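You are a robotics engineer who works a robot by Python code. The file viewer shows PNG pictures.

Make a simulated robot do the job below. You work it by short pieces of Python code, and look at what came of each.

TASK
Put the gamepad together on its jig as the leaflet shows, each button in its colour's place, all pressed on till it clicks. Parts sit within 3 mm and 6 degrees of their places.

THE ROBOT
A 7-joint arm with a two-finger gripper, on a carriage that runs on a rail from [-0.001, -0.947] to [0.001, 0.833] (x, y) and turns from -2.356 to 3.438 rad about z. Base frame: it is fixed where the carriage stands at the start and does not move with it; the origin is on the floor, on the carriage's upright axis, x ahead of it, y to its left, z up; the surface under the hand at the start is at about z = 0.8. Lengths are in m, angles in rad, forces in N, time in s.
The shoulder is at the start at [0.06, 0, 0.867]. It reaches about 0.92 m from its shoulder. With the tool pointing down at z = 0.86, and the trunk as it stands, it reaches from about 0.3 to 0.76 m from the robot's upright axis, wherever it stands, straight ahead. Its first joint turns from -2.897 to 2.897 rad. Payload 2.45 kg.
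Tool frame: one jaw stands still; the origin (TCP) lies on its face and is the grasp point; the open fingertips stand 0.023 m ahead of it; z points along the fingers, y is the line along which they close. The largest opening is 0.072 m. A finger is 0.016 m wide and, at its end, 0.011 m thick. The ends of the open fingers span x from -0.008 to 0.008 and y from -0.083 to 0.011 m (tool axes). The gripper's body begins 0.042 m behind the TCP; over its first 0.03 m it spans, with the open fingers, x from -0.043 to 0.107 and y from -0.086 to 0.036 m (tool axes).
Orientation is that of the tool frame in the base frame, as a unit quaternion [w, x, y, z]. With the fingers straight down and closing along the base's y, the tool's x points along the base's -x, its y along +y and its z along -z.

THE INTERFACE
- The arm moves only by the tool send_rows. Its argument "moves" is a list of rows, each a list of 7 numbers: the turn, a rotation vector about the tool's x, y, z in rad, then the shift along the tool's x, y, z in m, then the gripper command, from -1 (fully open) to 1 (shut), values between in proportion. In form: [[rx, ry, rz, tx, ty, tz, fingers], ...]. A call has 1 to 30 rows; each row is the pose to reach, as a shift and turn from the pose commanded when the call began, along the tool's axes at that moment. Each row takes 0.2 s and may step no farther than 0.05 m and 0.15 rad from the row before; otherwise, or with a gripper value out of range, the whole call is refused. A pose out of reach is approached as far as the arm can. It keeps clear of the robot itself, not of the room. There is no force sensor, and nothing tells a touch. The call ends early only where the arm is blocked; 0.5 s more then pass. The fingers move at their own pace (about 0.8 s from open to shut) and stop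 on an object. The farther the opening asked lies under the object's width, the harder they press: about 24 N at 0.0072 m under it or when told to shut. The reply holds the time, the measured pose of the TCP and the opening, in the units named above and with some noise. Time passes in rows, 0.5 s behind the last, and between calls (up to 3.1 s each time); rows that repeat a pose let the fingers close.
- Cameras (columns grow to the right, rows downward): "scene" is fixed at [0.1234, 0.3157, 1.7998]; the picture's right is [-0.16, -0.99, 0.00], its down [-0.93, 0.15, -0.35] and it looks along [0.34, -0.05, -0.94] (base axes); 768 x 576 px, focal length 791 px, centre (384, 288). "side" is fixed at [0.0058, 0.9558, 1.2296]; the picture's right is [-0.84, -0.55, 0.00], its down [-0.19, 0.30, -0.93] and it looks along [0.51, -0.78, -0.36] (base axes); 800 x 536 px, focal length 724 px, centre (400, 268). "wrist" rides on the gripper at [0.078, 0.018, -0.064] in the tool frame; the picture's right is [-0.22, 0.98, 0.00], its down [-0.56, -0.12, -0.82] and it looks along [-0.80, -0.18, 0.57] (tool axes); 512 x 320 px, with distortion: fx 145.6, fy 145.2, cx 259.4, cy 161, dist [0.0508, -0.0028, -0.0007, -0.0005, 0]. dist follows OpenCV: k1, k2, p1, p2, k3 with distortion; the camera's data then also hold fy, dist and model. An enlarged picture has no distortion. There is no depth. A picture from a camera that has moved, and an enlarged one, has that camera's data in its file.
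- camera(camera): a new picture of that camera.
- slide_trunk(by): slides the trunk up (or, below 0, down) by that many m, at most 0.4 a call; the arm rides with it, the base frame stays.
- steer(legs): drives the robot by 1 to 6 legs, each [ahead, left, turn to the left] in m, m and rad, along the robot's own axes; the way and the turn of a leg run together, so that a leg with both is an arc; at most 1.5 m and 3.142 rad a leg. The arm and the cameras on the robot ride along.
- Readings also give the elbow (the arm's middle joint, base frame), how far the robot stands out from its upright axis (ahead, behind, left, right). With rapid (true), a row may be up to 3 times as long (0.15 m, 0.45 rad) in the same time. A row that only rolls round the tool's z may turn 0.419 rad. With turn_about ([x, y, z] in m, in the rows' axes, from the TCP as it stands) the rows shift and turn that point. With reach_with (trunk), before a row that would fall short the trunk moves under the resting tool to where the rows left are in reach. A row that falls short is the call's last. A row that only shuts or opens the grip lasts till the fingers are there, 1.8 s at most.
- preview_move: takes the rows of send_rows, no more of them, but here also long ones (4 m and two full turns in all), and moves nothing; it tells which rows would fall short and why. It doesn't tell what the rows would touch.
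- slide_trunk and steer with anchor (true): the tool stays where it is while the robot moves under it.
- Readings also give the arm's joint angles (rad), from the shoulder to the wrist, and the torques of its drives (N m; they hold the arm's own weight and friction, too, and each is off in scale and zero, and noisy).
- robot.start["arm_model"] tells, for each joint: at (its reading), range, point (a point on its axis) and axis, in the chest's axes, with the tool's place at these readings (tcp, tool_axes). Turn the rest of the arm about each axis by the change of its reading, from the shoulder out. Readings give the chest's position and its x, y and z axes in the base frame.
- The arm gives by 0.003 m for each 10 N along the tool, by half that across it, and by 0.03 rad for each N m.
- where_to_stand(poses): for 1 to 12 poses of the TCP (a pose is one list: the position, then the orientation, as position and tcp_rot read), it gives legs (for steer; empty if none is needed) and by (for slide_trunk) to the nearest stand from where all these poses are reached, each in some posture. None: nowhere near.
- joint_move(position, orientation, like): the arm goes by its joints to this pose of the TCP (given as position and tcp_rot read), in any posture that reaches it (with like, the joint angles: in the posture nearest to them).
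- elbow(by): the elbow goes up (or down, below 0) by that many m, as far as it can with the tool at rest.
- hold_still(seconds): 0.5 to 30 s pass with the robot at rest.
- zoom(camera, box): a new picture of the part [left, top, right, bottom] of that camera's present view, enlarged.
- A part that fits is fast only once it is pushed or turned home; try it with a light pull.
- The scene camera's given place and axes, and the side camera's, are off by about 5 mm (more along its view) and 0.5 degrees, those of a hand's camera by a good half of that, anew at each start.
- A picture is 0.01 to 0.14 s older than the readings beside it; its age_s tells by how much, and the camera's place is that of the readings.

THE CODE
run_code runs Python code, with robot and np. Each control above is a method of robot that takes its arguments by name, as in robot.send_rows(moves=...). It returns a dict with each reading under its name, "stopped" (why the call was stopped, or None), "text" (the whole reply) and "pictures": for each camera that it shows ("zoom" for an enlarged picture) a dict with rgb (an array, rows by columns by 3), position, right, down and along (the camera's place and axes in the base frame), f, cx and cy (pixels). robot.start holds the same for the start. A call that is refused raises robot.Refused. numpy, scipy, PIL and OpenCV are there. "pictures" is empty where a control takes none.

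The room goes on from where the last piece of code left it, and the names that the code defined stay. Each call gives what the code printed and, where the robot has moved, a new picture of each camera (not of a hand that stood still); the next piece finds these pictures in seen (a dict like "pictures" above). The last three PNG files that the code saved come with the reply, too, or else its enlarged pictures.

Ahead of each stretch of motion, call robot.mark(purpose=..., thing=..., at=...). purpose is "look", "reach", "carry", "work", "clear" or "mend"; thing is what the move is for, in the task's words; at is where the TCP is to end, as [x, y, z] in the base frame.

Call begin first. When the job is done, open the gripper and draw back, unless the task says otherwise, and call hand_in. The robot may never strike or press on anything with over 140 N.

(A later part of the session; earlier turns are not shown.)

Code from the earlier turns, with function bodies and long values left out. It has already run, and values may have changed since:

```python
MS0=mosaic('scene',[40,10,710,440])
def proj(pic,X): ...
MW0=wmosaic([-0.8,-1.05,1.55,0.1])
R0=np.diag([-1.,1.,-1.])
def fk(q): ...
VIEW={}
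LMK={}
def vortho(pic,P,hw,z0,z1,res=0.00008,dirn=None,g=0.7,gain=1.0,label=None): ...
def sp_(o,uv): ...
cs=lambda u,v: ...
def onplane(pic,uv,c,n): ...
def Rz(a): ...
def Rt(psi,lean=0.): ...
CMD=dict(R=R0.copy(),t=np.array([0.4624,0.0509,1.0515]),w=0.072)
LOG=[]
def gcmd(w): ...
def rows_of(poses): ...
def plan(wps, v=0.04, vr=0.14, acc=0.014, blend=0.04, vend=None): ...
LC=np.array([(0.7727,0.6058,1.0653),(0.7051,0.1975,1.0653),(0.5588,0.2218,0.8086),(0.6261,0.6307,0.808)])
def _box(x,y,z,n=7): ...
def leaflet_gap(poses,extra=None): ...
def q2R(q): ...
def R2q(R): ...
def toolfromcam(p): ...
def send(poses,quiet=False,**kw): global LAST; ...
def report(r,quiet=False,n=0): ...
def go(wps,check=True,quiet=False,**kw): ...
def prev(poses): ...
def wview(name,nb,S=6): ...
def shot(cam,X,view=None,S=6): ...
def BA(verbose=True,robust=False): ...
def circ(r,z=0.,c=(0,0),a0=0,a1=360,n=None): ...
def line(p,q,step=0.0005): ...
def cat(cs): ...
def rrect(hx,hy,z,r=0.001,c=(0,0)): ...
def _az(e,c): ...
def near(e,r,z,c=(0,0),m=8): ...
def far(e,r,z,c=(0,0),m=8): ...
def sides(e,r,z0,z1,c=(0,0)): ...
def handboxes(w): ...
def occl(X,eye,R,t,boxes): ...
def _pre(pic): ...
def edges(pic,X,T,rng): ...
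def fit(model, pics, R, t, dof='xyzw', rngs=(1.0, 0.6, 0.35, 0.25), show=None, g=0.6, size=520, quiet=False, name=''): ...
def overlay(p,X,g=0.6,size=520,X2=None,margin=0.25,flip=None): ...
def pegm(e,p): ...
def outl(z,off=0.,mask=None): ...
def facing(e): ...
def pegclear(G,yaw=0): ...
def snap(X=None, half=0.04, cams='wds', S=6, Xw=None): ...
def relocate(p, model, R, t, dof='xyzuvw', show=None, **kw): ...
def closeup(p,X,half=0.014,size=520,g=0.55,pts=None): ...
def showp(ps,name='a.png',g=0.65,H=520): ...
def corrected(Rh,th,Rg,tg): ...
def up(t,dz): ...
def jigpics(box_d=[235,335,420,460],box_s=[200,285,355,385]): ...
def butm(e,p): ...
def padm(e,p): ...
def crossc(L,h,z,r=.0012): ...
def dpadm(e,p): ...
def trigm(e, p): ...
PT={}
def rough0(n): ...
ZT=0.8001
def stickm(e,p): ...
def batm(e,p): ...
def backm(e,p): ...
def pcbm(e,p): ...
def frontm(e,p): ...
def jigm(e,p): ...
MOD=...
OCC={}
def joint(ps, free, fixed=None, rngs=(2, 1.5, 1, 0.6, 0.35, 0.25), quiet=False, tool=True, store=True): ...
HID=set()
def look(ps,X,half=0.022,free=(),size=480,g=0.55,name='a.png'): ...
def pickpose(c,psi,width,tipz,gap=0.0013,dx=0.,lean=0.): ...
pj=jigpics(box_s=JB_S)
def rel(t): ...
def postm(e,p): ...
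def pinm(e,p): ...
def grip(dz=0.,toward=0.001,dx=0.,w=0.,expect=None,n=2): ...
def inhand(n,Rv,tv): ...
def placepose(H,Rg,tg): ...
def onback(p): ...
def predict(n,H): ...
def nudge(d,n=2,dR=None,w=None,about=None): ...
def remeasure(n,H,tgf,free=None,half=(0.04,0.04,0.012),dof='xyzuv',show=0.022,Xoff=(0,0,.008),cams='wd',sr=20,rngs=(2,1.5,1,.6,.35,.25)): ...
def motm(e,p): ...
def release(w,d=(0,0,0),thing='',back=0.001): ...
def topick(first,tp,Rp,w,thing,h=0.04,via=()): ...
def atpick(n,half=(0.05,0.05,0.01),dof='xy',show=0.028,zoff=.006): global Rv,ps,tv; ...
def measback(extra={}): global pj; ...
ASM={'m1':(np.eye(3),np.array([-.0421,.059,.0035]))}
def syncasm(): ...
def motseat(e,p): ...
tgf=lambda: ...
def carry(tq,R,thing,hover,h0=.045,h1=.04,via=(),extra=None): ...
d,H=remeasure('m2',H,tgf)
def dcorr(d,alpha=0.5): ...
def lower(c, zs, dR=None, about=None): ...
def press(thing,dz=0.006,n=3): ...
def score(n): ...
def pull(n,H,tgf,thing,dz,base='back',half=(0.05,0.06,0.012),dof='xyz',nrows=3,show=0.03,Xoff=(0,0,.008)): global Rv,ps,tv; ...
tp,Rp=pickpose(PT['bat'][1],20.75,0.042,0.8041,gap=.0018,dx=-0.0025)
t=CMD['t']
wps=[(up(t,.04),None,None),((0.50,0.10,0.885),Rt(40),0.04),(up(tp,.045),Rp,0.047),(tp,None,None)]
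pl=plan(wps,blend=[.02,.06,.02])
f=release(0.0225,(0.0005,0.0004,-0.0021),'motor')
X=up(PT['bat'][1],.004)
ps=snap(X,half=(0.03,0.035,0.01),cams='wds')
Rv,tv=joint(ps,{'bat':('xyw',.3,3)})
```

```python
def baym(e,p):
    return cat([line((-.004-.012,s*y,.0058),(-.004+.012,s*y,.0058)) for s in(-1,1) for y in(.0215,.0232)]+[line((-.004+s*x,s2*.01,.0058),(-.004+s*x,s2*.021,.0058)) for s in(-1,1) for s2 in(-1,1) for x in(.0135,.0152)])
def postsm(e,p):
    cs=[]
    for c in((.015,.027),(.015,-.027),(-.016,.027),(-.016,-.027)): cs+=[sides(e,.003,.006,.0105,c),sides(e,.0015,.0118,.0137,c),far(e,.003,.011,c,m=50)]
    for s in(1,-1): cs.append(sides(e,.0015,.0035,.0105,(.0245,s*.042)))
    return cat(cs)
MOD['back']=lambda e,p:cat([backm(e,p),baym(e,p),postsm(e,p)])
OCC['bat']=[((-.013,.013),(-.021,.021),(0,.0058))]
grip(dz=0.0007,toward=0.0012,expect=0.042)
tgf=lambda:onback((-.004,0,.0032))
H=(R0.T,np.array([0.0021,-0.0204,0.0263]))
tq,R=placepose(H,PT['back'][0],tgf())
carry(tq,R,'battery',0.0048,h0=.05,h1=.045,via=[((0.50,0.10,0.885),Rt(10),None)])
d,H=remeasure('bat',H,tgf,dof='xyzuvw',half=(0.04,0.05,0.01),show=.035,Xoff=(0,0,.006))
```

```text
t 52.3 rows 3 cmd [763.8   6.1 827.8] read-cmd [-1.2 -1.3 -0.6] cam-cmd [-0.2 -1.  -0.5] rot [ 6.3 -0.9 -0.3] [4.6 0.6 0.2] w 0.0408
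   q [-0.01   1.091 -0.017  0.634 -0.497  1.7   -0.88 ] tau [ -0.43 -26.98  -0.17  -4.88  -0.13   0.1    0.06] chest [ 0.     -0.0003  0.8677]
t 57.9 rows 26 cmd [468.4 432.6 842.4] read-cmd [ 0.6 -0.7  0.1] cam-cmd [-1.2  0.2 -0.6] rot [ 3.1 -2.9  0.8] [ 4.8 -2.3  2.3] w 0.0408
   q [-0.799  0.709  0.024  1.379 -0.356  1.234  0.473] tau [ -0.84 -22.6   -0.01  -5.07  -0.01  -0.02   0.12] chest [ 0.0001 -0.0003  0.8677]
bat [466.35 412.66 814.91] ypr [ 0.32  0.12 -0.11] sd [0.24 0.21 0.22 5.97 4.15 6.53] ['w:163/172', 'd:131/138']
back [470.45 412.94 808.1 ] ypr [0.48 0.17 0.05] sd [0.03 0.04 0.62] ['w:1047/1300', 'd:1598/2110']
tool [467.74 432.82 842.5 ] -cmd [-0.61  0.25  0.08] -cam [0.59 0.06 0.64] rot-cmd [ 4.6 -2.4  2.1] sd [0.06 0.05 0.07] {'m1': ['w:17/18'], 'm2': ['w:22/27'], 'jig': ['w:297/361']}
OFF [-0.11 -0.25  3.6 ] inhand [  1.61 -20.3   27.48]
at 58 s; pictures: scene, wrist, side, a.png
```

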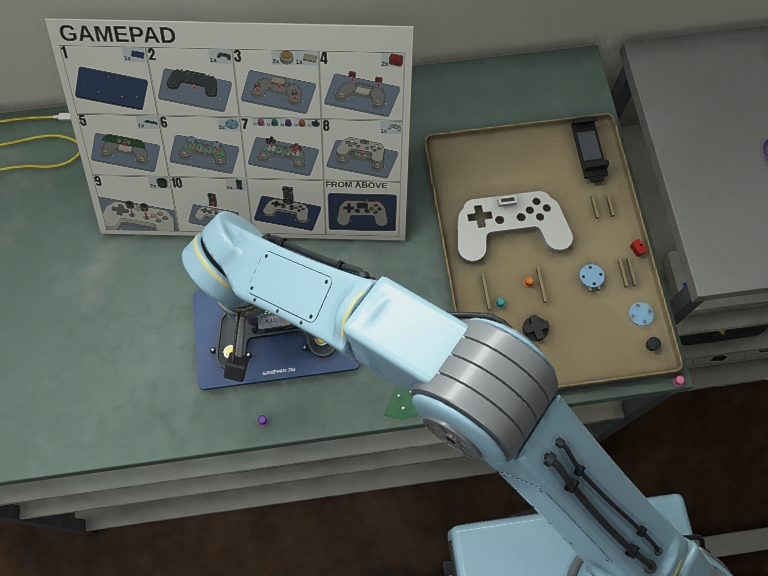

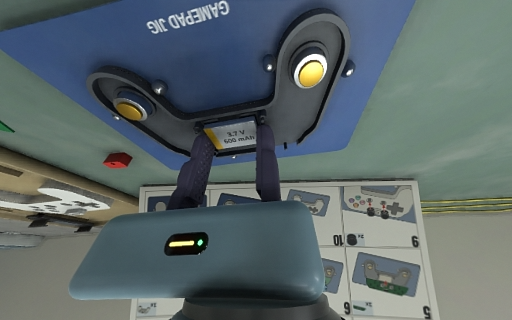

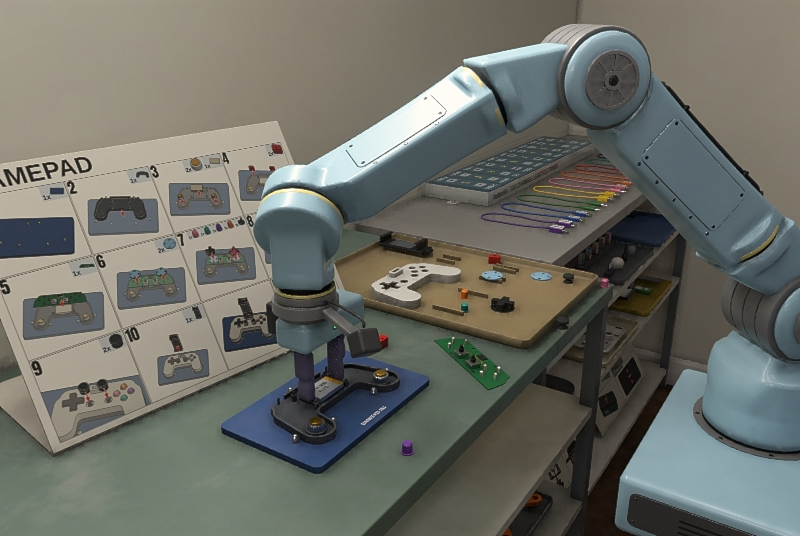

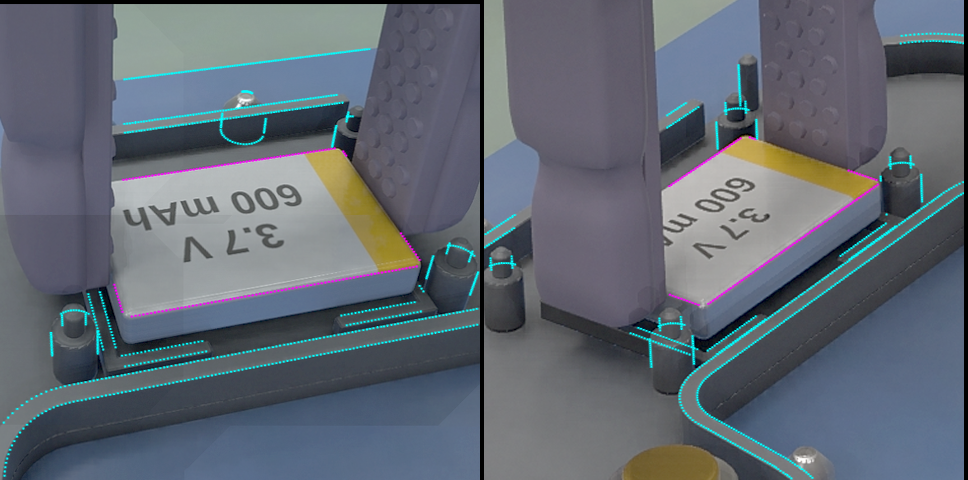

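```python
c=dcorr(d); print(c*1000)
lower(c,[-1.0,-2.4,-3.8])
d,H2=remeasure('bat',H,tgf,dof='xyzuvw',half=(0.04,0.05,0.01),show=.035,Xoff=(0,0,.006))
```

```text
[-0.246  -0.0252 -3.5613]
t 58.8 rows 3 cmd [468.1 432.5 838.6] read-cmd [-1.  -0.2 -0.4] cam-cmd [-1.4  1.4  1.1] rot [ 3.1 -2.9  0.8] [ 4.4 -4.7  3. ] w 0.0408
   q [-0.799  0.71   0.024  1.389 -0.353  1.22   0.478] tau [ -0.45 -22.23  -0.13  -4.39   0.     0.13   0.09] chest [ 0.0001 -0.0003  0.8677]
bat [465.57 412.45 811.21] ypr [ 0.37  0.15 -0.1 ] sd [0.22 0.2  0.21 5.28 4.23 6.01] ['w:150/172', 'd:135/136']
back [470.18 412.97 808.1 ] ypr [0.5  0.17 0.05] sd [0.03 0.04 0.6 ] ['w:1037/1248', 'd:1545/2077']
tool [466.84 432.66 838.81] -cmd [-1.27  0.12  0.19] -cam [ 0.12 -1.23 -0.94] rot-cmd [ 4.3 -4.2  3.3] sd [0.06 0.05 0.07] {'m1': ['w:3/14'], 'm2': ['w:15/29'], 'jig': ['w:316/366']}
OFF [-0.62 -0.49 -0.1 ] inhand [  1.55 -20.34  27.5 ]
at 59 s; pictures: scene, wrist, side, a.png
```

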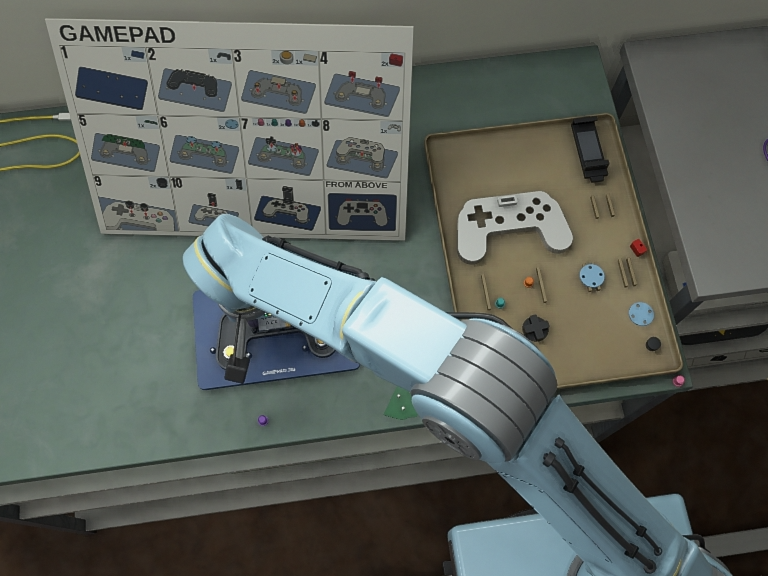

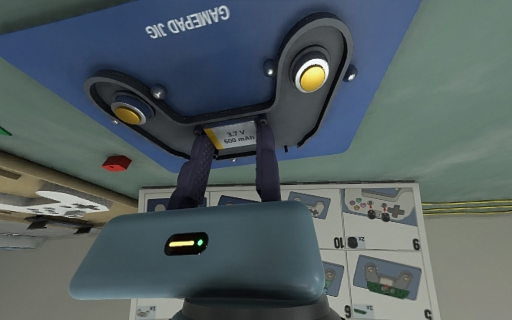

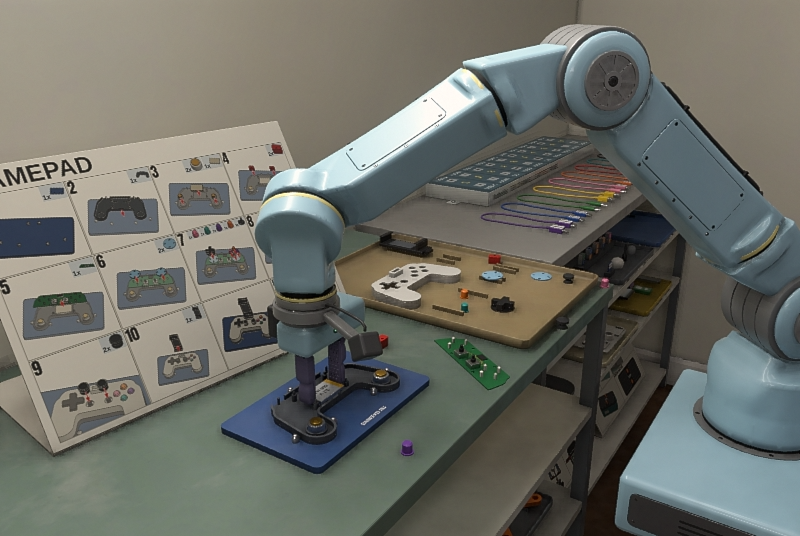

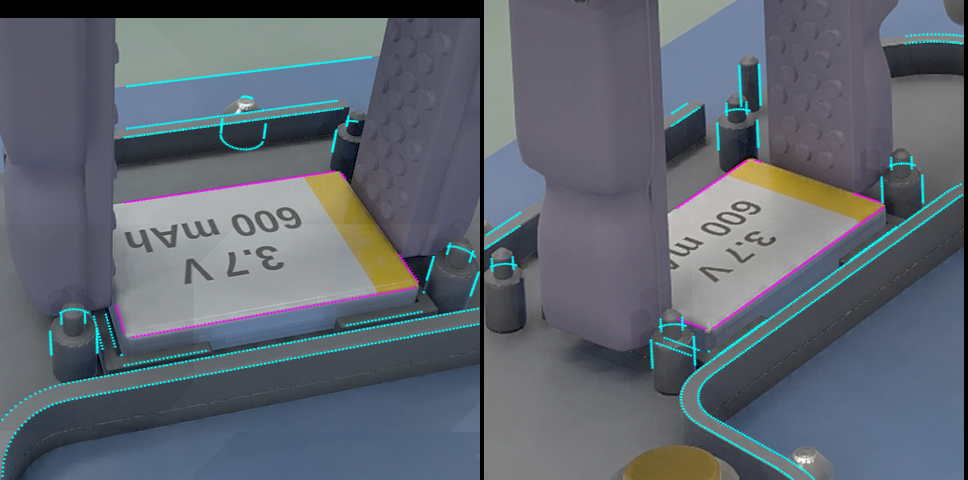

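```python
robot.mark(purpose='work',thing='battery',at=list(up(CMD['t'],-.0065)))
nudge([0.0005,0.0003,-0.0065],n=3)
d,H2=remeasure('bat',H,tgf,dof='xyzuvw',half=(0.04,0.05,0.01),show=.035,Xoff=(0,0,.006))
pull('bat',H2,tgf,'battery',0.0078,dof='xyzuvw',show=.04)
```

```text
t 59.7 rows 3 cmd [468.6 432.8 832.1] read-cmd [-1.1 -0.2  5.8] cam-cmd [-0.6  1.1  6.5] rot [-0.9 -3.  -1.1] [ 0.4 -4.1  0. ] w 0.0408
   q [-0.801  0.716  0.023  1.381 -0.354  1.227  0.478] tau [  1.51 -13.86  -1.49  -2.7   -0.7   -0.6   -0.03] chest [-0.0001 -0.0006  0.8678]
bat [469.03 413.95 807.88] ypr [ 1.43 -1.24  0.4 ] sd [0.27 0.29 0.26 5.94 5.47 6.33] ['w:155/199', 'd:76/159']
back [470.05 413.05 808.1 ] ypr [0.45 0.17 0.05] sd [0.03 0.04 0.6 ] ['w:1098/1386', 'd:1582/2209']
tool [467.34 432.97 838.42] -cmd [-1.27  0.12  6.3 ] -cam [-0.69 -0.94 -0.24] rot-cmd [ 1.1 -3.5  0.9] sd [0.06 0.05 0.07] {'m1': ['w:14/18'], 'm2': ['w:11/31'], 'jig': ['w:322/378']}
OFF [ 2.97  0.93 -3.43] inhand [ -1.48 -19.09  30.5 ]
t 60.6 rows 3 cmd [468.6 432.8 839.9] read-cmd [-0.5 -0.3 -1.9] cam-cmd [-0.9 -0.1 -1.5] rot [-0.9 -3.  -1.1] [ 1.5 -0.7 -0.6] w 0.0408
   q [-0.801  0.714  0.023  1.379 -0.356  1.232  0.476] tau [ -0.21 -22.94   0.28  -5.06  -0.11   0.13   0.06] chest [-0.0002  0.001   0.8681]
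bat [469.6  413.93 808.49] ypr [ 1.96 -1.51  1.07] sd [0.27 0.24 0.27 6.92 5.29 6.68] ['w:147/199', 'd:76/159']
back [470.3  412.83 807.89] ypr [0.48 0.13 0.02] sd [0.06 0.07 0.05 0.41 0.8  0.55] ['w:1477/1954', 'd:1526/2083']
tool [467.76 433.3  839.18] -cmd [-0.84  0.45 -0.75] -cam [0.05 0.57 0.79] rot-cmd [ 0.9 -1.3  0.5] sd [0.06 0.06 0.06] {'jig': ['w:477/575'], 't1': ['w:108/119']}
hand rose 0.75 part rose 0.61 part-seat [ 3.29  1.14 -2.61]
at 61 s; pictures: scene, wrist, side, a.png
```

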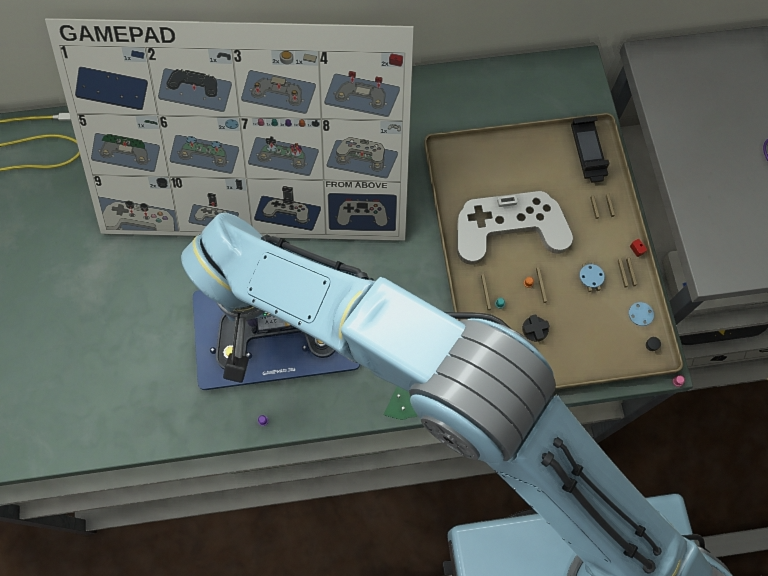

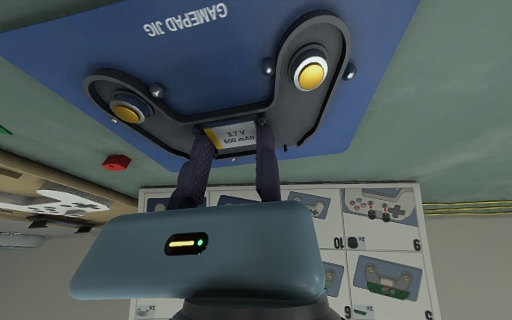

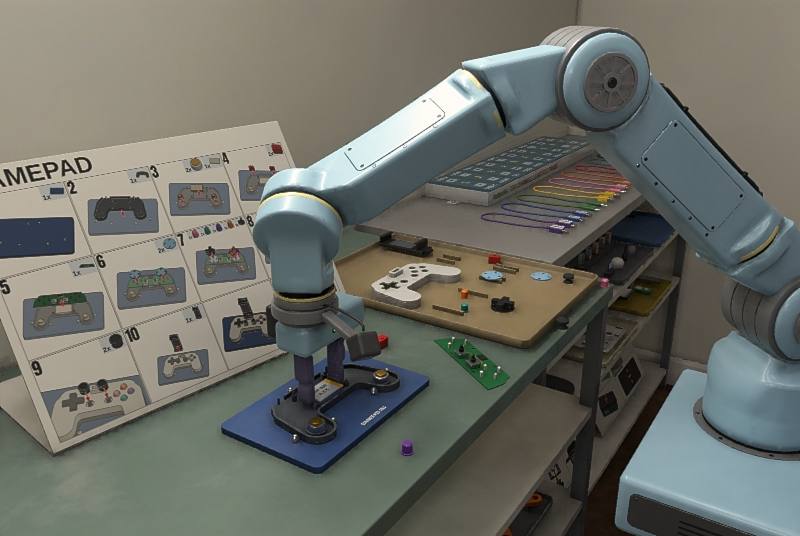

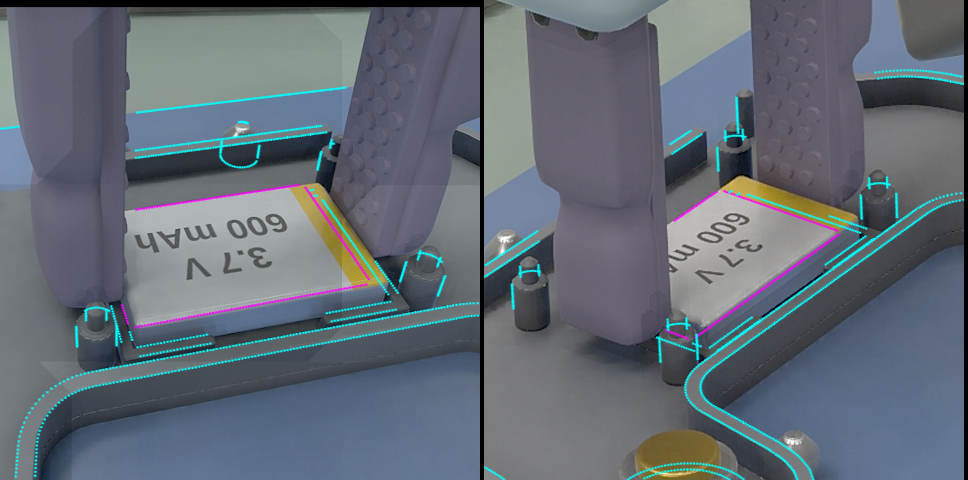

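```python
def predict(n,H):
    R,t=LOG[-1]['Rc'],LOG[-1]['tc']; PT[n]=(R@H[0],t+R@H[1])
def solve(ps,n,H,fr,fixed=None,rngs=(1.0,.6,.35,.25)):
    fr0={k:v for k,v in fr.items() if k!=n}
    fx=fixed if fixed is not None else [m for m in PT if m not in fr and m not in HID and np.linalg.norm(PT[m][1]-LOG[-1]['tc'])<0.2]
    Rv,tv=joint(ps,fr0,fixed=fx,quiet=True)
    PT[n]=(Rv@H[0],tv+Rv@H[1])
    return joint(ps,fr,fixed=fx,rngs=rngs)
PT['back']=(Rz(.45),np.array([.47005,.41305,.8081]))
Rv,tv=solve(ps,'bat',H,{'bat':('xyzuvw',1,10),'back':('xyzuvw',1.5,20)},fixed=['jig','t1'])
print(((PT['bat'][1]-tgf())*1000).round(2),inhand('bat',Rv,tv)[1]*1000)
look(ps,tgf(),.035,['bat'])
```

```text
bat [466.38 412.97 811.68] ypr [ 0.16  0.13 -0.19] sd [0.22 0.2  0.21 5.05 3.93 5.47] ['w:155/171', 'd:129/137']
back [470.31 412.83 807.89] ypr [0.49 0.13 0.02] sd [0.06 0.07 0.05 0.41 0.8  0.55] ['w:1458/1902', 'd:1519/2028']
tool [467.75 433.29 839.18] -cmd [-0.85  0.45 -0.74] -cam [0.04 0.57 0.8 ] rot-cmd [ 1.  -1.3  0.6] sd [0.06 0.06 0.06] {'jig': ['w:476/575'], 't1': ['w:108/119']}
[0.06 0.18 0.59] [  1.528  -20.36    27.4637]
at 61 s; pictures: a.png
```

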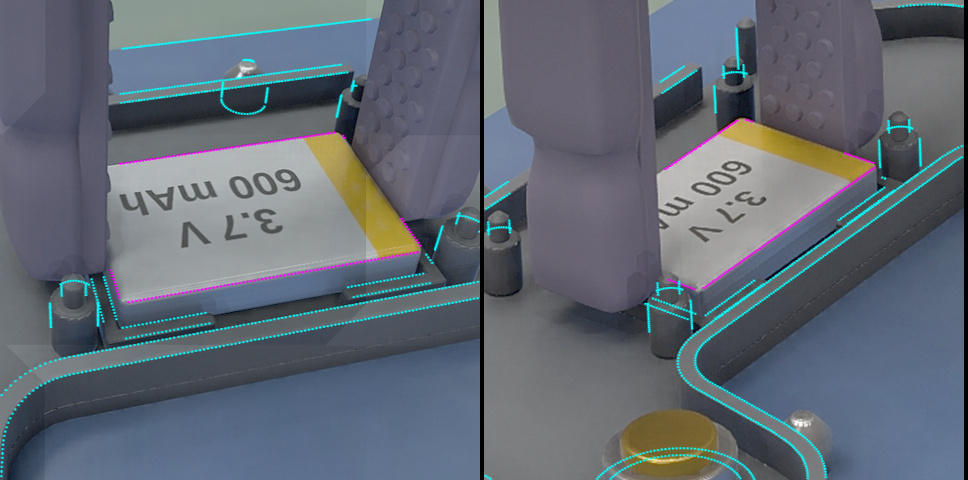

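```python
def remeasure(n,H,tgf,free=None,half=(0.04,0.04,0.012),dof='xyzuv',show=0.022,Xoff=(0,0,.008),cams='wd',sr=20,rngs=(2,1.5,1,.6,.35,.25),fixed=None,sp=2):
    global ps,Rv,tv
    X=tgf()+Xoff; ps=snap(X,half=half,cams=cams); predict(n,H)
    fr={n:(dof,sp,sr)}; fr.update({'back':('xyw',.5,5)} if free is None else free)
    Rv,tv=solve(ps,n,H,fr,fixed,rngs); d=PT[n][1]-tgf(); H=inhand(n,Rv,tv)
    print('OFF',(d*1000).round(2),'inhand',(H[1]*1000).round(2))
    look(ps,X,show,[n]); return d,H
def pull(n,H,tgf,thing,dz,base='back',half=(0.05,0.06,0.012),dof='xyz',nrows=3,show=0.03,Xoff=(0,0,.008),dxy=(0,0)):
    global ps,Rv,tv
    B0=PT[base]; tv0=tv.copy(); P0=PT[n]; d0=P0[1]-tgf()
    robot.mark(purpose='work',thing=thing,at=list(up(CMD['t'],dz)))
    nudge([dxy[0],dxy[1],dz],n=nrows)
    X=tgf()+Xoff; ps=snap(X,half=half,cams='wd'); v=VIEW[ps[0]['view']]; best=None
    predict(n,H); mv=PT[n][1]-P0[1]; mv[2]=max(mv[2],0.001)
    fx=[m for m in('jig','purple','t1','pcb') if m not in ASM and m!=n and m!=base]
    for k in(0,.5,1,1.5):
        v['R'],v['t']=v['R0'].copy(),v['t0'].copy(); PT[base]=(B0[0],B0[1]+k*mv)
        joint(ps,{base:('xyzuvw',1.5,20)},fixed=fx,rngs=(1.3,1,.6,.35,.25),quiet=True)
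        s=score(base)
        if best is None or s>best[0]: best=(s,PT[base],v['R'].copy(),v['t'].copy())
    _,PT[base],v['R'],v['t']=best; PT[n]=(v['R']@H[0],v['t']+v['R']@H[1])
    Rv,tv=joint(ps,{n:(dof,1,10),base:('xyzuvw',1.5,20)},fixed=fx,rngs=(.7,.5,.35,.25))
    print('hand rose',round((tv[2]-tv0[2])*1000,2),'part rose',round((PT[n][1][2]-P0[1][2])*1000,2),'part-seat before',(d0*1000).round(2),'after',((PT[n][1]-tgf())*1000).round(2))
    look(ps,X,show,[n])
PT['back']=(PT['back'][0],np.r_[PT['back'][1][:2],.8081])
H=inhand('bat',Rv,tv)
robot.mark(purpose='work',thing='battery',at=list(up(CMD['t'],-.0125)))
nudge([0.0001,0,-0.0125],n=4)
d,H2=remeasure('bat',H,tgf,dof='xyzuvw',half=(0.04,0.05,0.01),show=.035,Xoff=(0,0,.006),rngs=(1.2,.6,.35,.25))
pull('bat',H2,tgf,'battery',0.013,dof='xyzuvw',show=.04,nrows=4)
```

```text
t 61.6 rows 4 cmd [468.7 432.8 827.4] read-cmd [-0.6  1.3 10.6] cam-cmd [-1.2  0.4 11.1] rot [-2.8 -7.  -1.1] [-3.8 -7.2  0.5] w 0.0408
   q [-0.805  0.719  0.019  1.377 -0.36   1.23   0.482] tau [-0.23 -9.28 -0.41 -0.55  0.1  -0.1   0.11] chest [-0.0005 -0.0002  0.8672]
bat [466.43 413.11 811.  ] ypr [ 0.19  0.17 -0.24] sd [0.24 0.22 0.22 6.01 4.36 6.74] ['w:154/171', 'd:116/137']
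back [470.06 413.05 808.1 ] ypr [0.44 0.13 0.02] sd [0.03 0.04 0.59] ['w:1029/1305', 'd:1581/2090']
tool [467.73 433.5  838.24] -cmd [-0.98  0.66 10.82] -cam [ 0.19  0.24 -0.24] rot-cmd [-3.  -7.   0.8] sd [0.06 0.05 0.07] {'m1': ['w:18/18'], 'm2': ['w:14/27'], 'jig': ['w:316/370']}
OFF [ 0.36  0.09 -0.31] inhand [  1.61 -20.33  27.28]
t 62.9 rows 4 cmd [468.7 432.8 840.4] read-cmd [ 0.5 -0.5 -1.1] cam-cmd [-0.6  1.1  0.6] rot [ 1.1 -2.9 -1.2] [ 1.7 -1.5 -0.5] w 0.0408
   q [-0.799  0.714  0.023  1.377 -0.356  1.234  0.473] tau [  0.11 -22.81  -0.15  -5.01  -0.2    0.04   0.06] chest [-0.0004  0.0006  0.8674]
bat [466.94 412.31 812.52] ypr [0.23 0.48 0.15] sd [0.21 0.2  0.2  4.71 4.02 5.37] ['w:159/171', 'd:132/138']
back [470.33 412.84 807.98] ypr [0.48 0.12 0.03] sd [0.06 0.07 0.05 0.42 0.8  0.55] ['w:1425/1832', 'd:1511/2043']
tool [468.4  432.57 839.76] -cmd [-0.3  -0.27 -0.66] -cam [ 0.34 -1.37 -1.29] rot-cmd [ 1.6 -1.9  0.8] sd [0.06 0.06 0.06] {'jig': ['w:476/566'], 't1': ['w:109/119']}
hand rose 1.51 part rose 1.52 part-seat before [ 0.36  0.09 -0.31] after [ 0.61 -0.49  1.34]
at 63 s; pictures: scene, wrist, side, a.png
```

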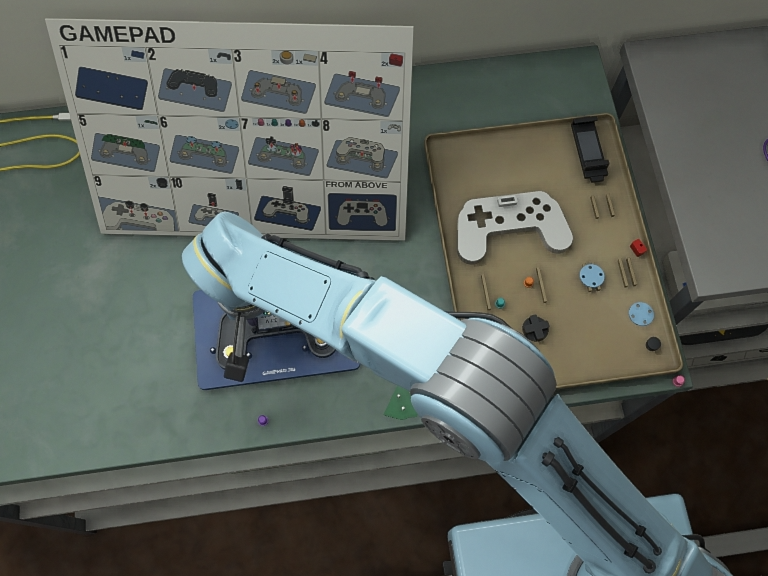

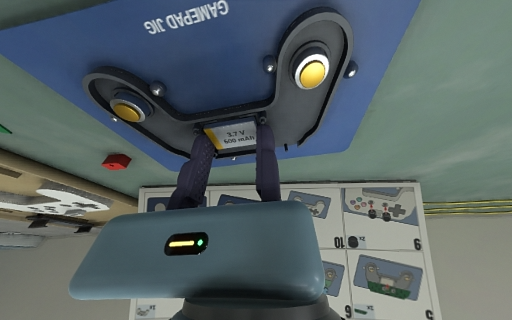

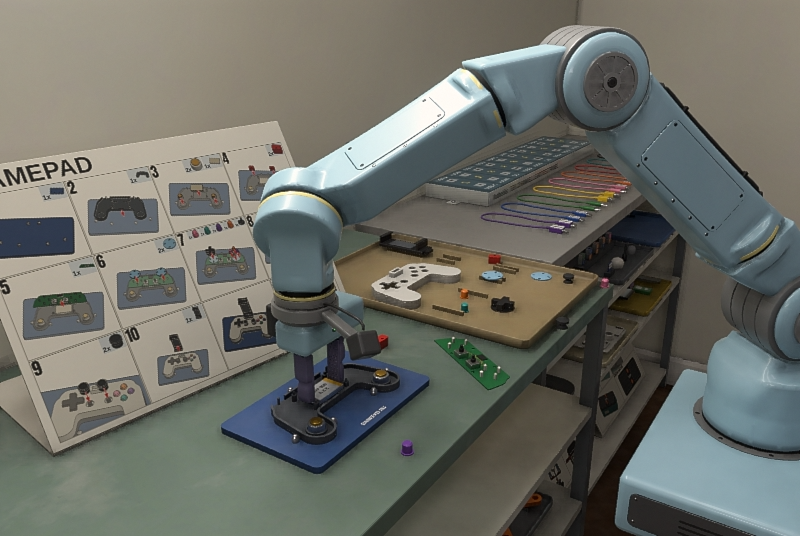

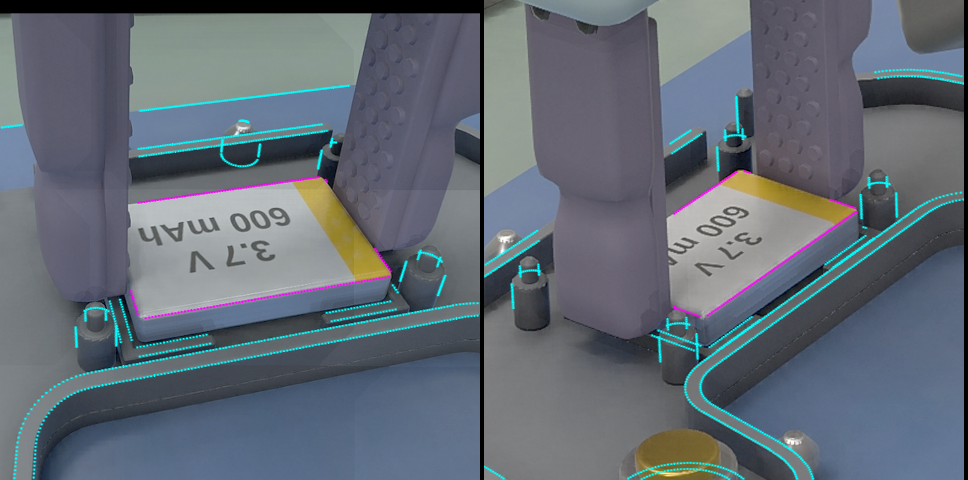

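```python
ASM['bat']=(np.eye(3),np.array([-.004,0,.0029]))
Rp_,tp_=PT['t1']; yaw=lambda R:np.degrees(np.arctan2(R[1,0],R[0,0]))
tp,Rp=pickpose(tp_+Rp_@[.003,0,0],90+yaw(Rp_),0.012,ZT+0.005,gap=.0015)
f=release(0.0455,(-0.0002,0.0002,-0.0024),'battery')
e=topick(f,tp,Rp,0.0165,'trigger',h=0.04)
OCC['t1']=OCC['t2']=[((-.003,.009),(-.01,.01),(0,.013))]
def trigm(e,p):
    cs=[circ(.0019,.013),rrect(.006,.01,.013,.002,(.003,0))]
    for (n_,a_,b_) in(((1,0),(.009,-.008),(.009,.008)),((-1,0),(-.003,-.008),(-.003,.008)),((0,1),(-.001,.01),(.007,.01)),((0,-1),(-.001,-.01),(.007,-.01))):
        if (e[0]-a_[0])*n_[0]+(e[1]-a_[1])*n_[1]>0: cs.append(line((*a_,0),(*b_,0)))
    for sx in(-1,1):
        for sy in(-1,1):
            c=(.003+sx*.004,sy*.008); P,T=sides(e,.002,.001,.012,c); k=((P[:,0]-c[0])*sx>=0)&((P[:,1]-c[1])*sy>=0)
            cs.append((P[k],T[k]))
    return cat(cs)
MOD['t1']=MOD['t2']=trigm
measback(); syncasm()
PT['bat']=fit(batm,pj,*PT['bat'],'xyzuvw',name='bat'); print((PT['bat'][1]-onback((-.004,0,.0029)))*1000)
atpick('t1',dof='xyw')
```

```text
Traceback (most recent call last):
  File "code69", line 6, in <module>
    e=topick(f,tp,Rp,0.0165,'trigger',h=0.04)
  File "code58", line 10, in topick
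    return go(wps,blend=[.0015]*(len(first)-1)+[.02]+[.06]*len(via)+[.02,.002],vend=0.003)
  File "code29", line 76, in go
    if check and g<0.012: raise RuntimeError('leaflet gap %.3f'%g)
                          ^^^^^^^^^^^^^^^^^^^^^^^^^^^^^^^^^^^^^^^^
RuntimeError: leaflet gap 0.000
at 64 s; pictures: scene, wrist, side
```

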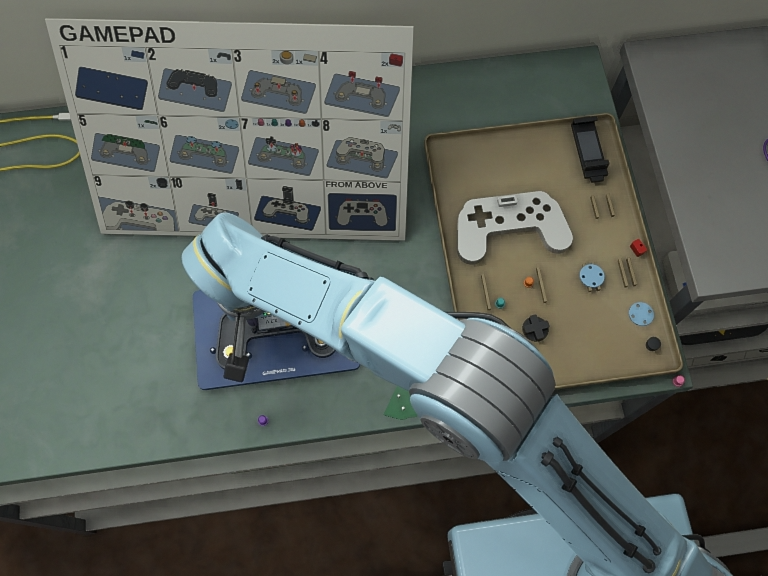

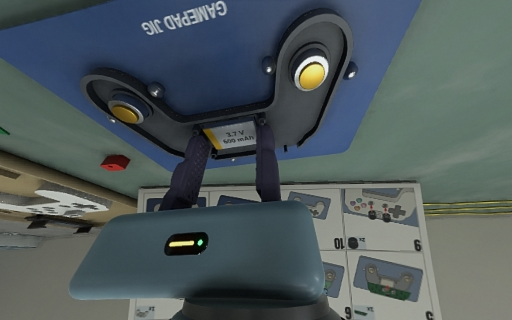

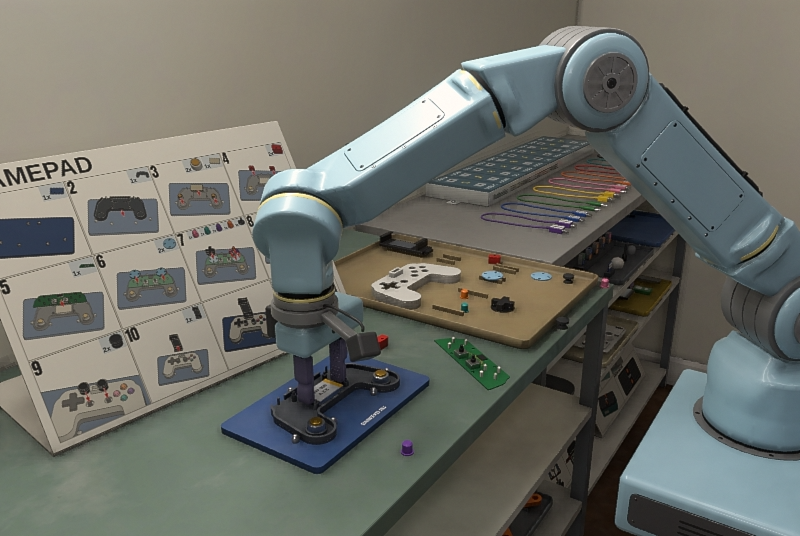

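```python
HAND=np.vstack([_box((-.043,.107),(-.086,.036),(-.10,-.042)),_box((-.075,.075),(-.075,.075),(-.25,-.10))])
def leaflet_gap(poses,extra=None):
    e1=LC[3]-LC[2];l1=np.linalg.norm(e1);e1=e1/l1;e2=LC[1]-LC[2];l2=np.linalg.norm(e2);e2=e2/l2;nn=np.cross(e2,e1)
    nn*=-np.sign(nn[0]); best=9
    for t,R,w in poses:
        X=np.vstack([HAND,_box((-.008,.008),(-w-.015,.015),(-.042,.023))]+([] if extra is None else [extra]))@R.T+t-LC[2]
        a_=X@e1;b_=X@e2;c_=X@nn
        d=np.sqrt((a_-np.clip(a_,0,l1))**2+(b_-np.clip(b_,0,l2))**2+np.maximum(c_,0)**2); best=min(best,d.min())
    return best
print(leaflet_gap([(tp,Rp,.0165)]))
e=topick(f,tp,Rp,0.0165,'trigger',h=0.04)
OCC['t1']=OCC['t2']=[((-.003,.009),(-.01,.01),(0,.013))]
def trigm(e,p):
    cs=[circ(.0019,.013),rrect(.006,.01,.013,.002,(.003,0))]
    for (n_,a_,b_) in(((1,0),(.009,-.008),(.009,.008)),((-1,0),(-.003,-.008),(-.003,.008)),((0,1),(-.001,.01),(.007,.01)),((0,-1),(-.001,-.01),(.007,-.01))):
        if (e[0]-a_[0])*n_[0]+(e[1]-a_[1])*n_[1]>0: cs.append(line((*a_,0),(*b_,0)))
    for sx in(-1,1):
        for sy in(-1,1):
            c=(.003+sx*.004,sy*.008); P,T=sides(e,.002,.001,.012,c); k=((P[:,0]-c[0])*sx>=0)&((P[:,1]-c[1])*sy>=0)
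            cs.append((P[k],T[k]))
    return cat(cs)
MOD['t1']=MOD['t2']=trigm
measback(); syncasm()
PT['bat']=fit(batm,pj,*PT['bat'],'xyzuvw',name='bat'); print((PT['bat'][1]-onback((-.004,0,.0029)))*1000)
atpick('t1',dof='xyw')
```

```text
0.023764524276024265
t 68.0 rows 21 cmd [483.5 263.3 828.1] read-cmd [0.8 0.8 0.7] cam-cmd [ 0.6  0.  -0.5] rot [ 1.4  1.4 -3.2] [ 0.1  0.4 -4.9] w 0.0167
   q [-0.3    0.541  0.354  1.796 -0.504  0.988 -1.016] tau [ -0.71 -18.49   1.78  -4.28  -0.03  -0.18   0.13] chest [-0.0004  0.0006  0.8675]
back t [470.35 413.03 808.1 ] ypr [0.52 0.16 0.05] n [1988, 2052] med 0.083 inl 0.78 sd [0.02 0.03 0.03 0.35 0.54 0.38]
bat t [466.96 412.41 811.23] ypr [ 0.5   0.16 -0.25] n [248, 252] med 0.037 inl 0.97 sd [0.05 0.04 0.05 2.59 2.82 2.6 ]
[ 0.6001 -0.5769  0.2188]
t1 [487.89 264.01 800.02] ypr [-2.63  0.    0.  ] sd [0.11 0.12 8.05] ['w:139/156', 'd:68/123']
tool [483.43 264.36 828.43] -cmd [-0.02  1.07  0.33] -cam [-0.61  1.03  0.83] rot-cmd [-0.   0.6 -4.7] sd [0.11 0.14 0.13] {'pcb': ['w:10/14'], 'jig': ['w:143/204'], 'back': ['w:94/146']}
inhand [ 0.13 -4.49 28.41] tip above base 5.41
at 68 s; pictures: scene, wrist, side, a.png
```

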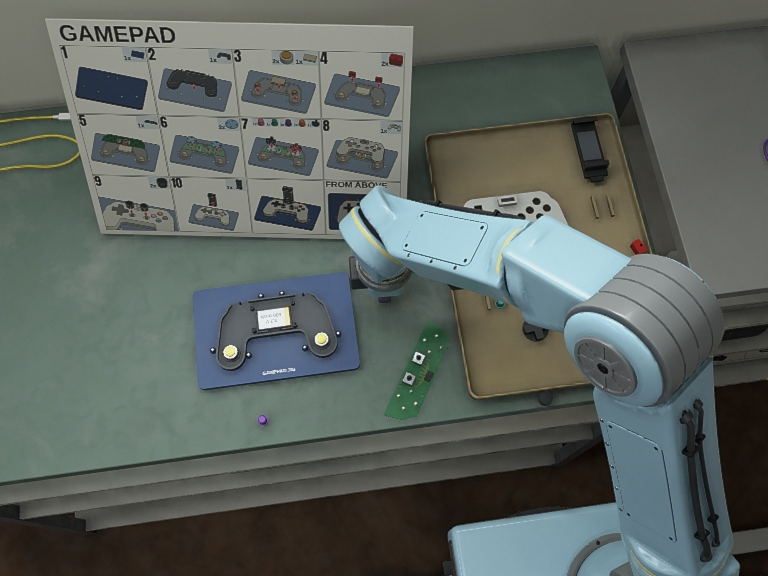

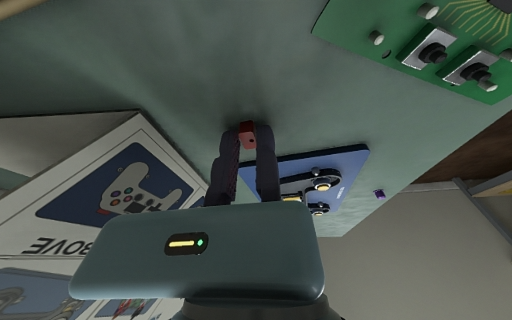

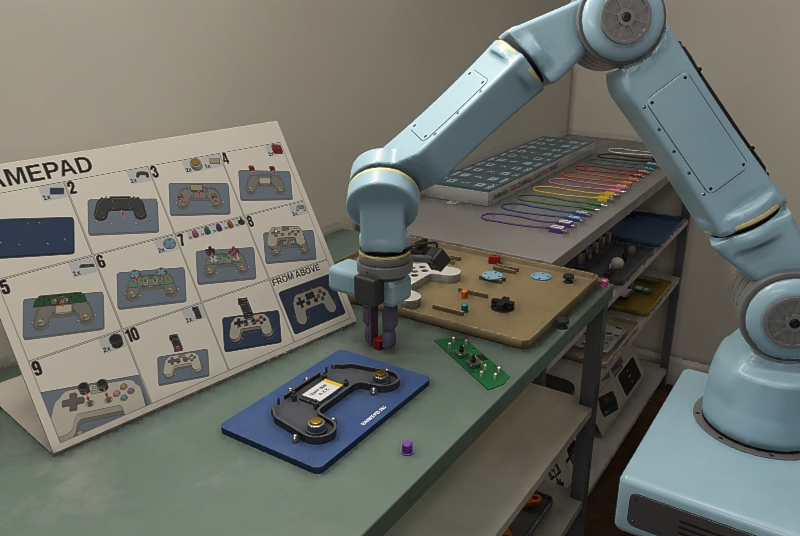

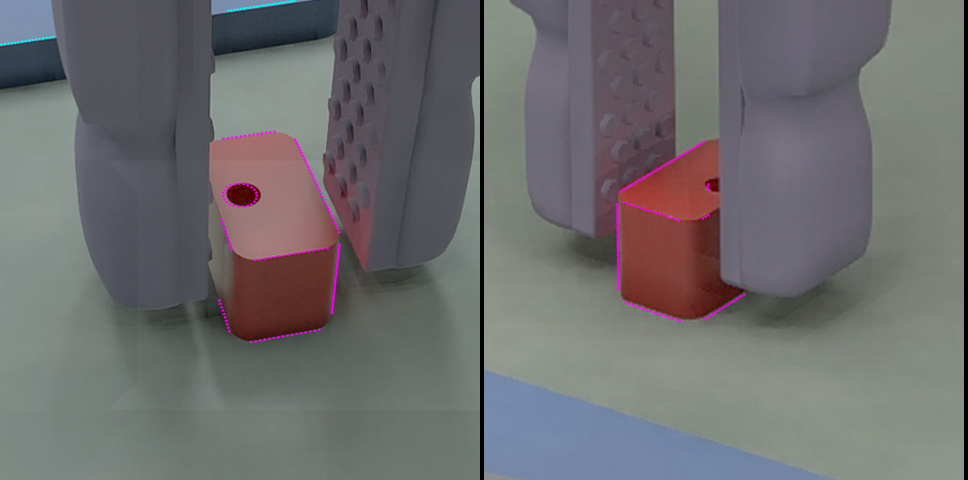

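```python
Rq=Rz(-2.6); tq=up(LMK['t1'],-.013); TE={}
for nm,a_,b_,dof in(('o',(.009,-.007,.013),(.009,.007,.013),'x'),('i',(-.003,-.007,.013),(-.003,.007,.013),'x'),('l',(0,.01,.013),(.006,.01,.013),'y'),('r',(0,-.01,.013),(.006,-.01,.013),'y')):
    L_=line(a_,b_); R_,t_=fit(lambda e,p:L_,[MS0,MW0],Rq,tq,dof,quiet=True); TE[nm]=a_['xy'.index(dof)]+(t_-tq)['xy'.index(dof)]
print(TE)
def trigm(e,p):
    o,i,h=TE['o'],TE['i'],(TE['l']-TE['r'])/2; cx=(o+i)/2; hx=(o-i)/2
    cs=[circ(.0019,.013),circ(.00195,.013),rrect(hx,h,.013,.002,(cx,0))]
    for (n_,a_,b_) in(((1,0),(o,-h+.002),(o,h-.002)),((-1,0),(i,-h+.002),(i,h-.002)),((0,1),(i+.002,h),(o-.002,h)),((0,-1),(i+.002,-h),(o-.002,-h))):
        if (e[0]-a_[0])*n_[0]+(e[1]-a_[1])*n_[1]>0: cs.append(line((*a_,0),(*b_,0)))
    for sx in(-1,1):
        for sy in(-1,1):
            c=(cx+sx*(hx-.002),sy*(h-.002)); P,T=sides(e,.002,.001,.012,c); k=((P[:,0]-c[0])*sx>=0)&((P[:,1]-c[1])*sy>=0)
            cs.append((P[k],T[k]))
    return cat(cs)
MOD['t1']=MOD['t2']=trigm
ASM['bat']=(np.eye(3),np.array([-.0034,-.0006,.0031]))
OFF=np.array([-0.0002,0.0006,0.0001])
H=inhand('t1',Rv,tv)
grip(toward=0.0012,expect=0.012)
H=(Rt(90).T,np.array([H[1][0],-0.0026,H[1][2]]))
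tgf=lambda:onback((.0245,-.042,.0031))
tq,R=placepose(H,PT['back'][0],tgf())
carry(tq,R,'trigger',0.0105,h0=.035,h1=.035)
d,H=remeasure('t1',H,tgf,dof='xyzuvw',Xoff=(0.002,0,.012))
```

```text
{'o': np.float64(0.008592565832796875), 'i': np.float64(-0.0033640890720628676), 'l': np.float64(0.009990342053744375), 'r': np.float64(-0.009997772871818402)}
t 69.0 rows 3 cmd [484.7 263.2 828.1] read-cmd [1.1 0.2 1.5] cam-cmd [0.7 0.9 0.1] rot [ 1.4  1.4 -3.2] [-0.2  0.2 -3.9] w 0.0113
   q [-0.298  0.545  0.354  1.791 -0.504  0.99  -1.019] tau [ -0.46 -19.01   1.97  -4.33  -0.03  -0.11   0.1 ] chest [-0.0004  0.0006  0.8675]
t 71.7 rows 12 cmd [492.9 370.7 849.9] read-cmd [-0.  -1.4  1.5] cam-cmd [ 0.9 -0.4  2.1] rot [-0.9 -0.   2.2] [-1.5 -0.   2.2] w 0.0113
   q [-0.48   0.668  0.367  1.48  -0.597  1.227 -1.016] tau [ -0.27 -21.67   2.38  -4.91  -0.02  -0.14   0.11] chest [-0.0003  0.0006  0.8675]
t1 [495.59 370.43 822.46] ypr [0.54 0.55 0.18] sd [ 0.12  0.16  0.1  10.18 12.68 14.04] ['w:104/110', 'd:68/79']
back [470.34 413.03 808.1 ] ypr [0.54 0.16 0.05] sd [0.03 0.04 0.84] ['w:352/475', 'd:1388/1690']
tool [493.1  370.59 850.52] -cmd [ 0.18 -0.14  0.61] -cam [-0.74  0.23 -1.49] rot-cmd [-1.9  1.   3.3] sd [0.07 0.12 0.12] {'bat': ['w:219/237'], 'jig': ['w:120/159']}
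OFF [ 0.35 -0.84 11.38] inhand [ 0.17 -2.6  28.04]
at 72 s; pictures: scene, wrist, side, a.png
```

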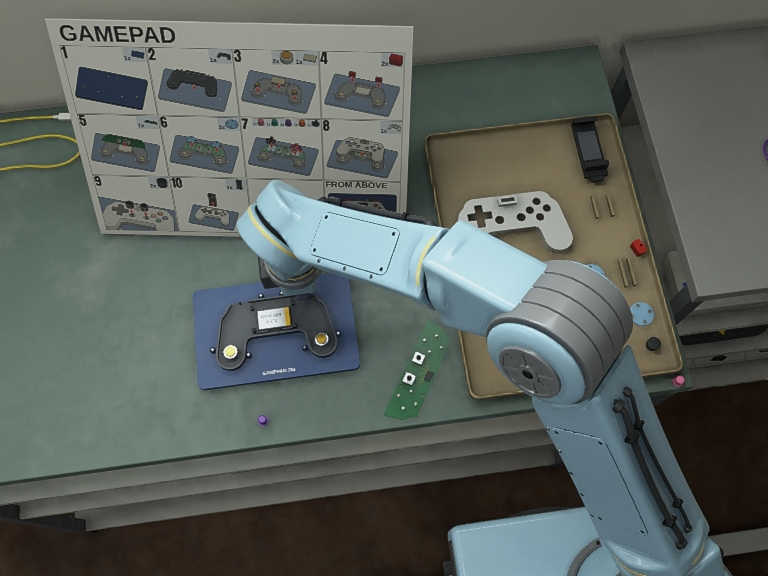

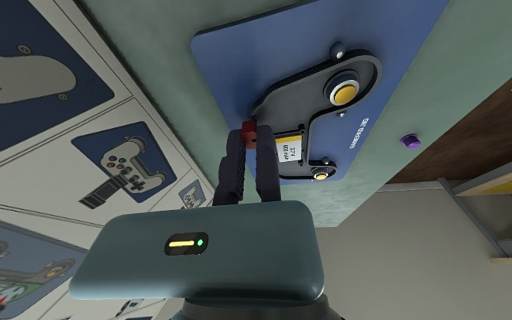

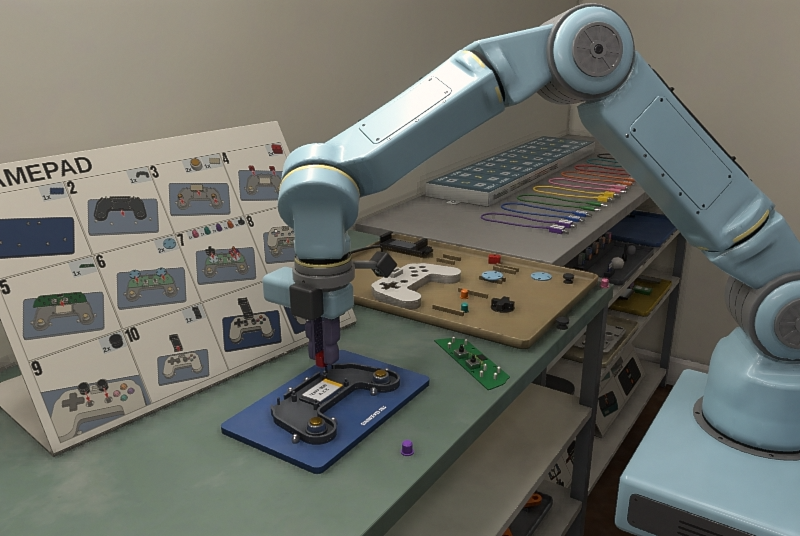

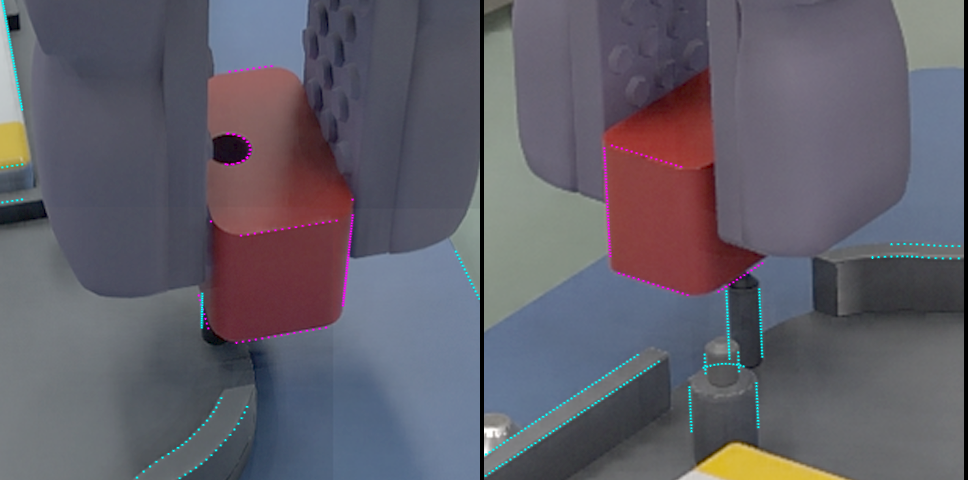

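```python
c=dcorr(d,0.4); print(c*1000)
lower(c,[-1.2,-3.2,-5.5,-8,-10,-11.4])
SE=trigm
d,H2=remeasure('t1',H,tgf,dof='xyzuvw',Xoff=(0.002,0,.008),rngs=(1,.6,.35,.25))
```

```text
[ -0.1965   0.538  -11.1699]
t 73.2 rows 6 cmd [492.7 371.3 838.5] read-cmd [-0.  -0.8  1.9] cam-cmd [-0.1 -0.4  1.2] rot [ 0.5 -1.4  2.2] [-2.1 -1.8  3.7] w 0.0113
   q [-0.482  0.681  0.363  1.494 -0.593  1.194 -0.997] tau [ -0.47 -20.87   2.26  -4.27   0.06  -0.3    0.13] chest [-0.0005  0.0005  0.8676]
t1 [495.   371.35 811.03] ypr [0.5  0.29 0.13] sd [ 0.13  0.17  0.11  9.56 13.08 14.34] ['w:104/108', 'd:35/79']
back [470.26 413.2  808.1 ] ypr [0.56 0.16 0.05] sd [0.03 0.05 0.92] ['w:326/419', 'd:1399/1665']
tool [492.35 371.44 839.21] -cmd [-0.38  0.17  0.71] -cam [-0.28  0.59 -0.48] rot-cmd [-2.2 -0.7  4. ] sd [0.06 0.12 0.12] {'bat': ['w:186/211'], 'jig': ['w:143/154']}
OFF [-0.18 -0.09 -0.06] inhand [ 0.09 -2.71 28.17]
at 73 s; pictures: scene, wrist, side, a.png
```

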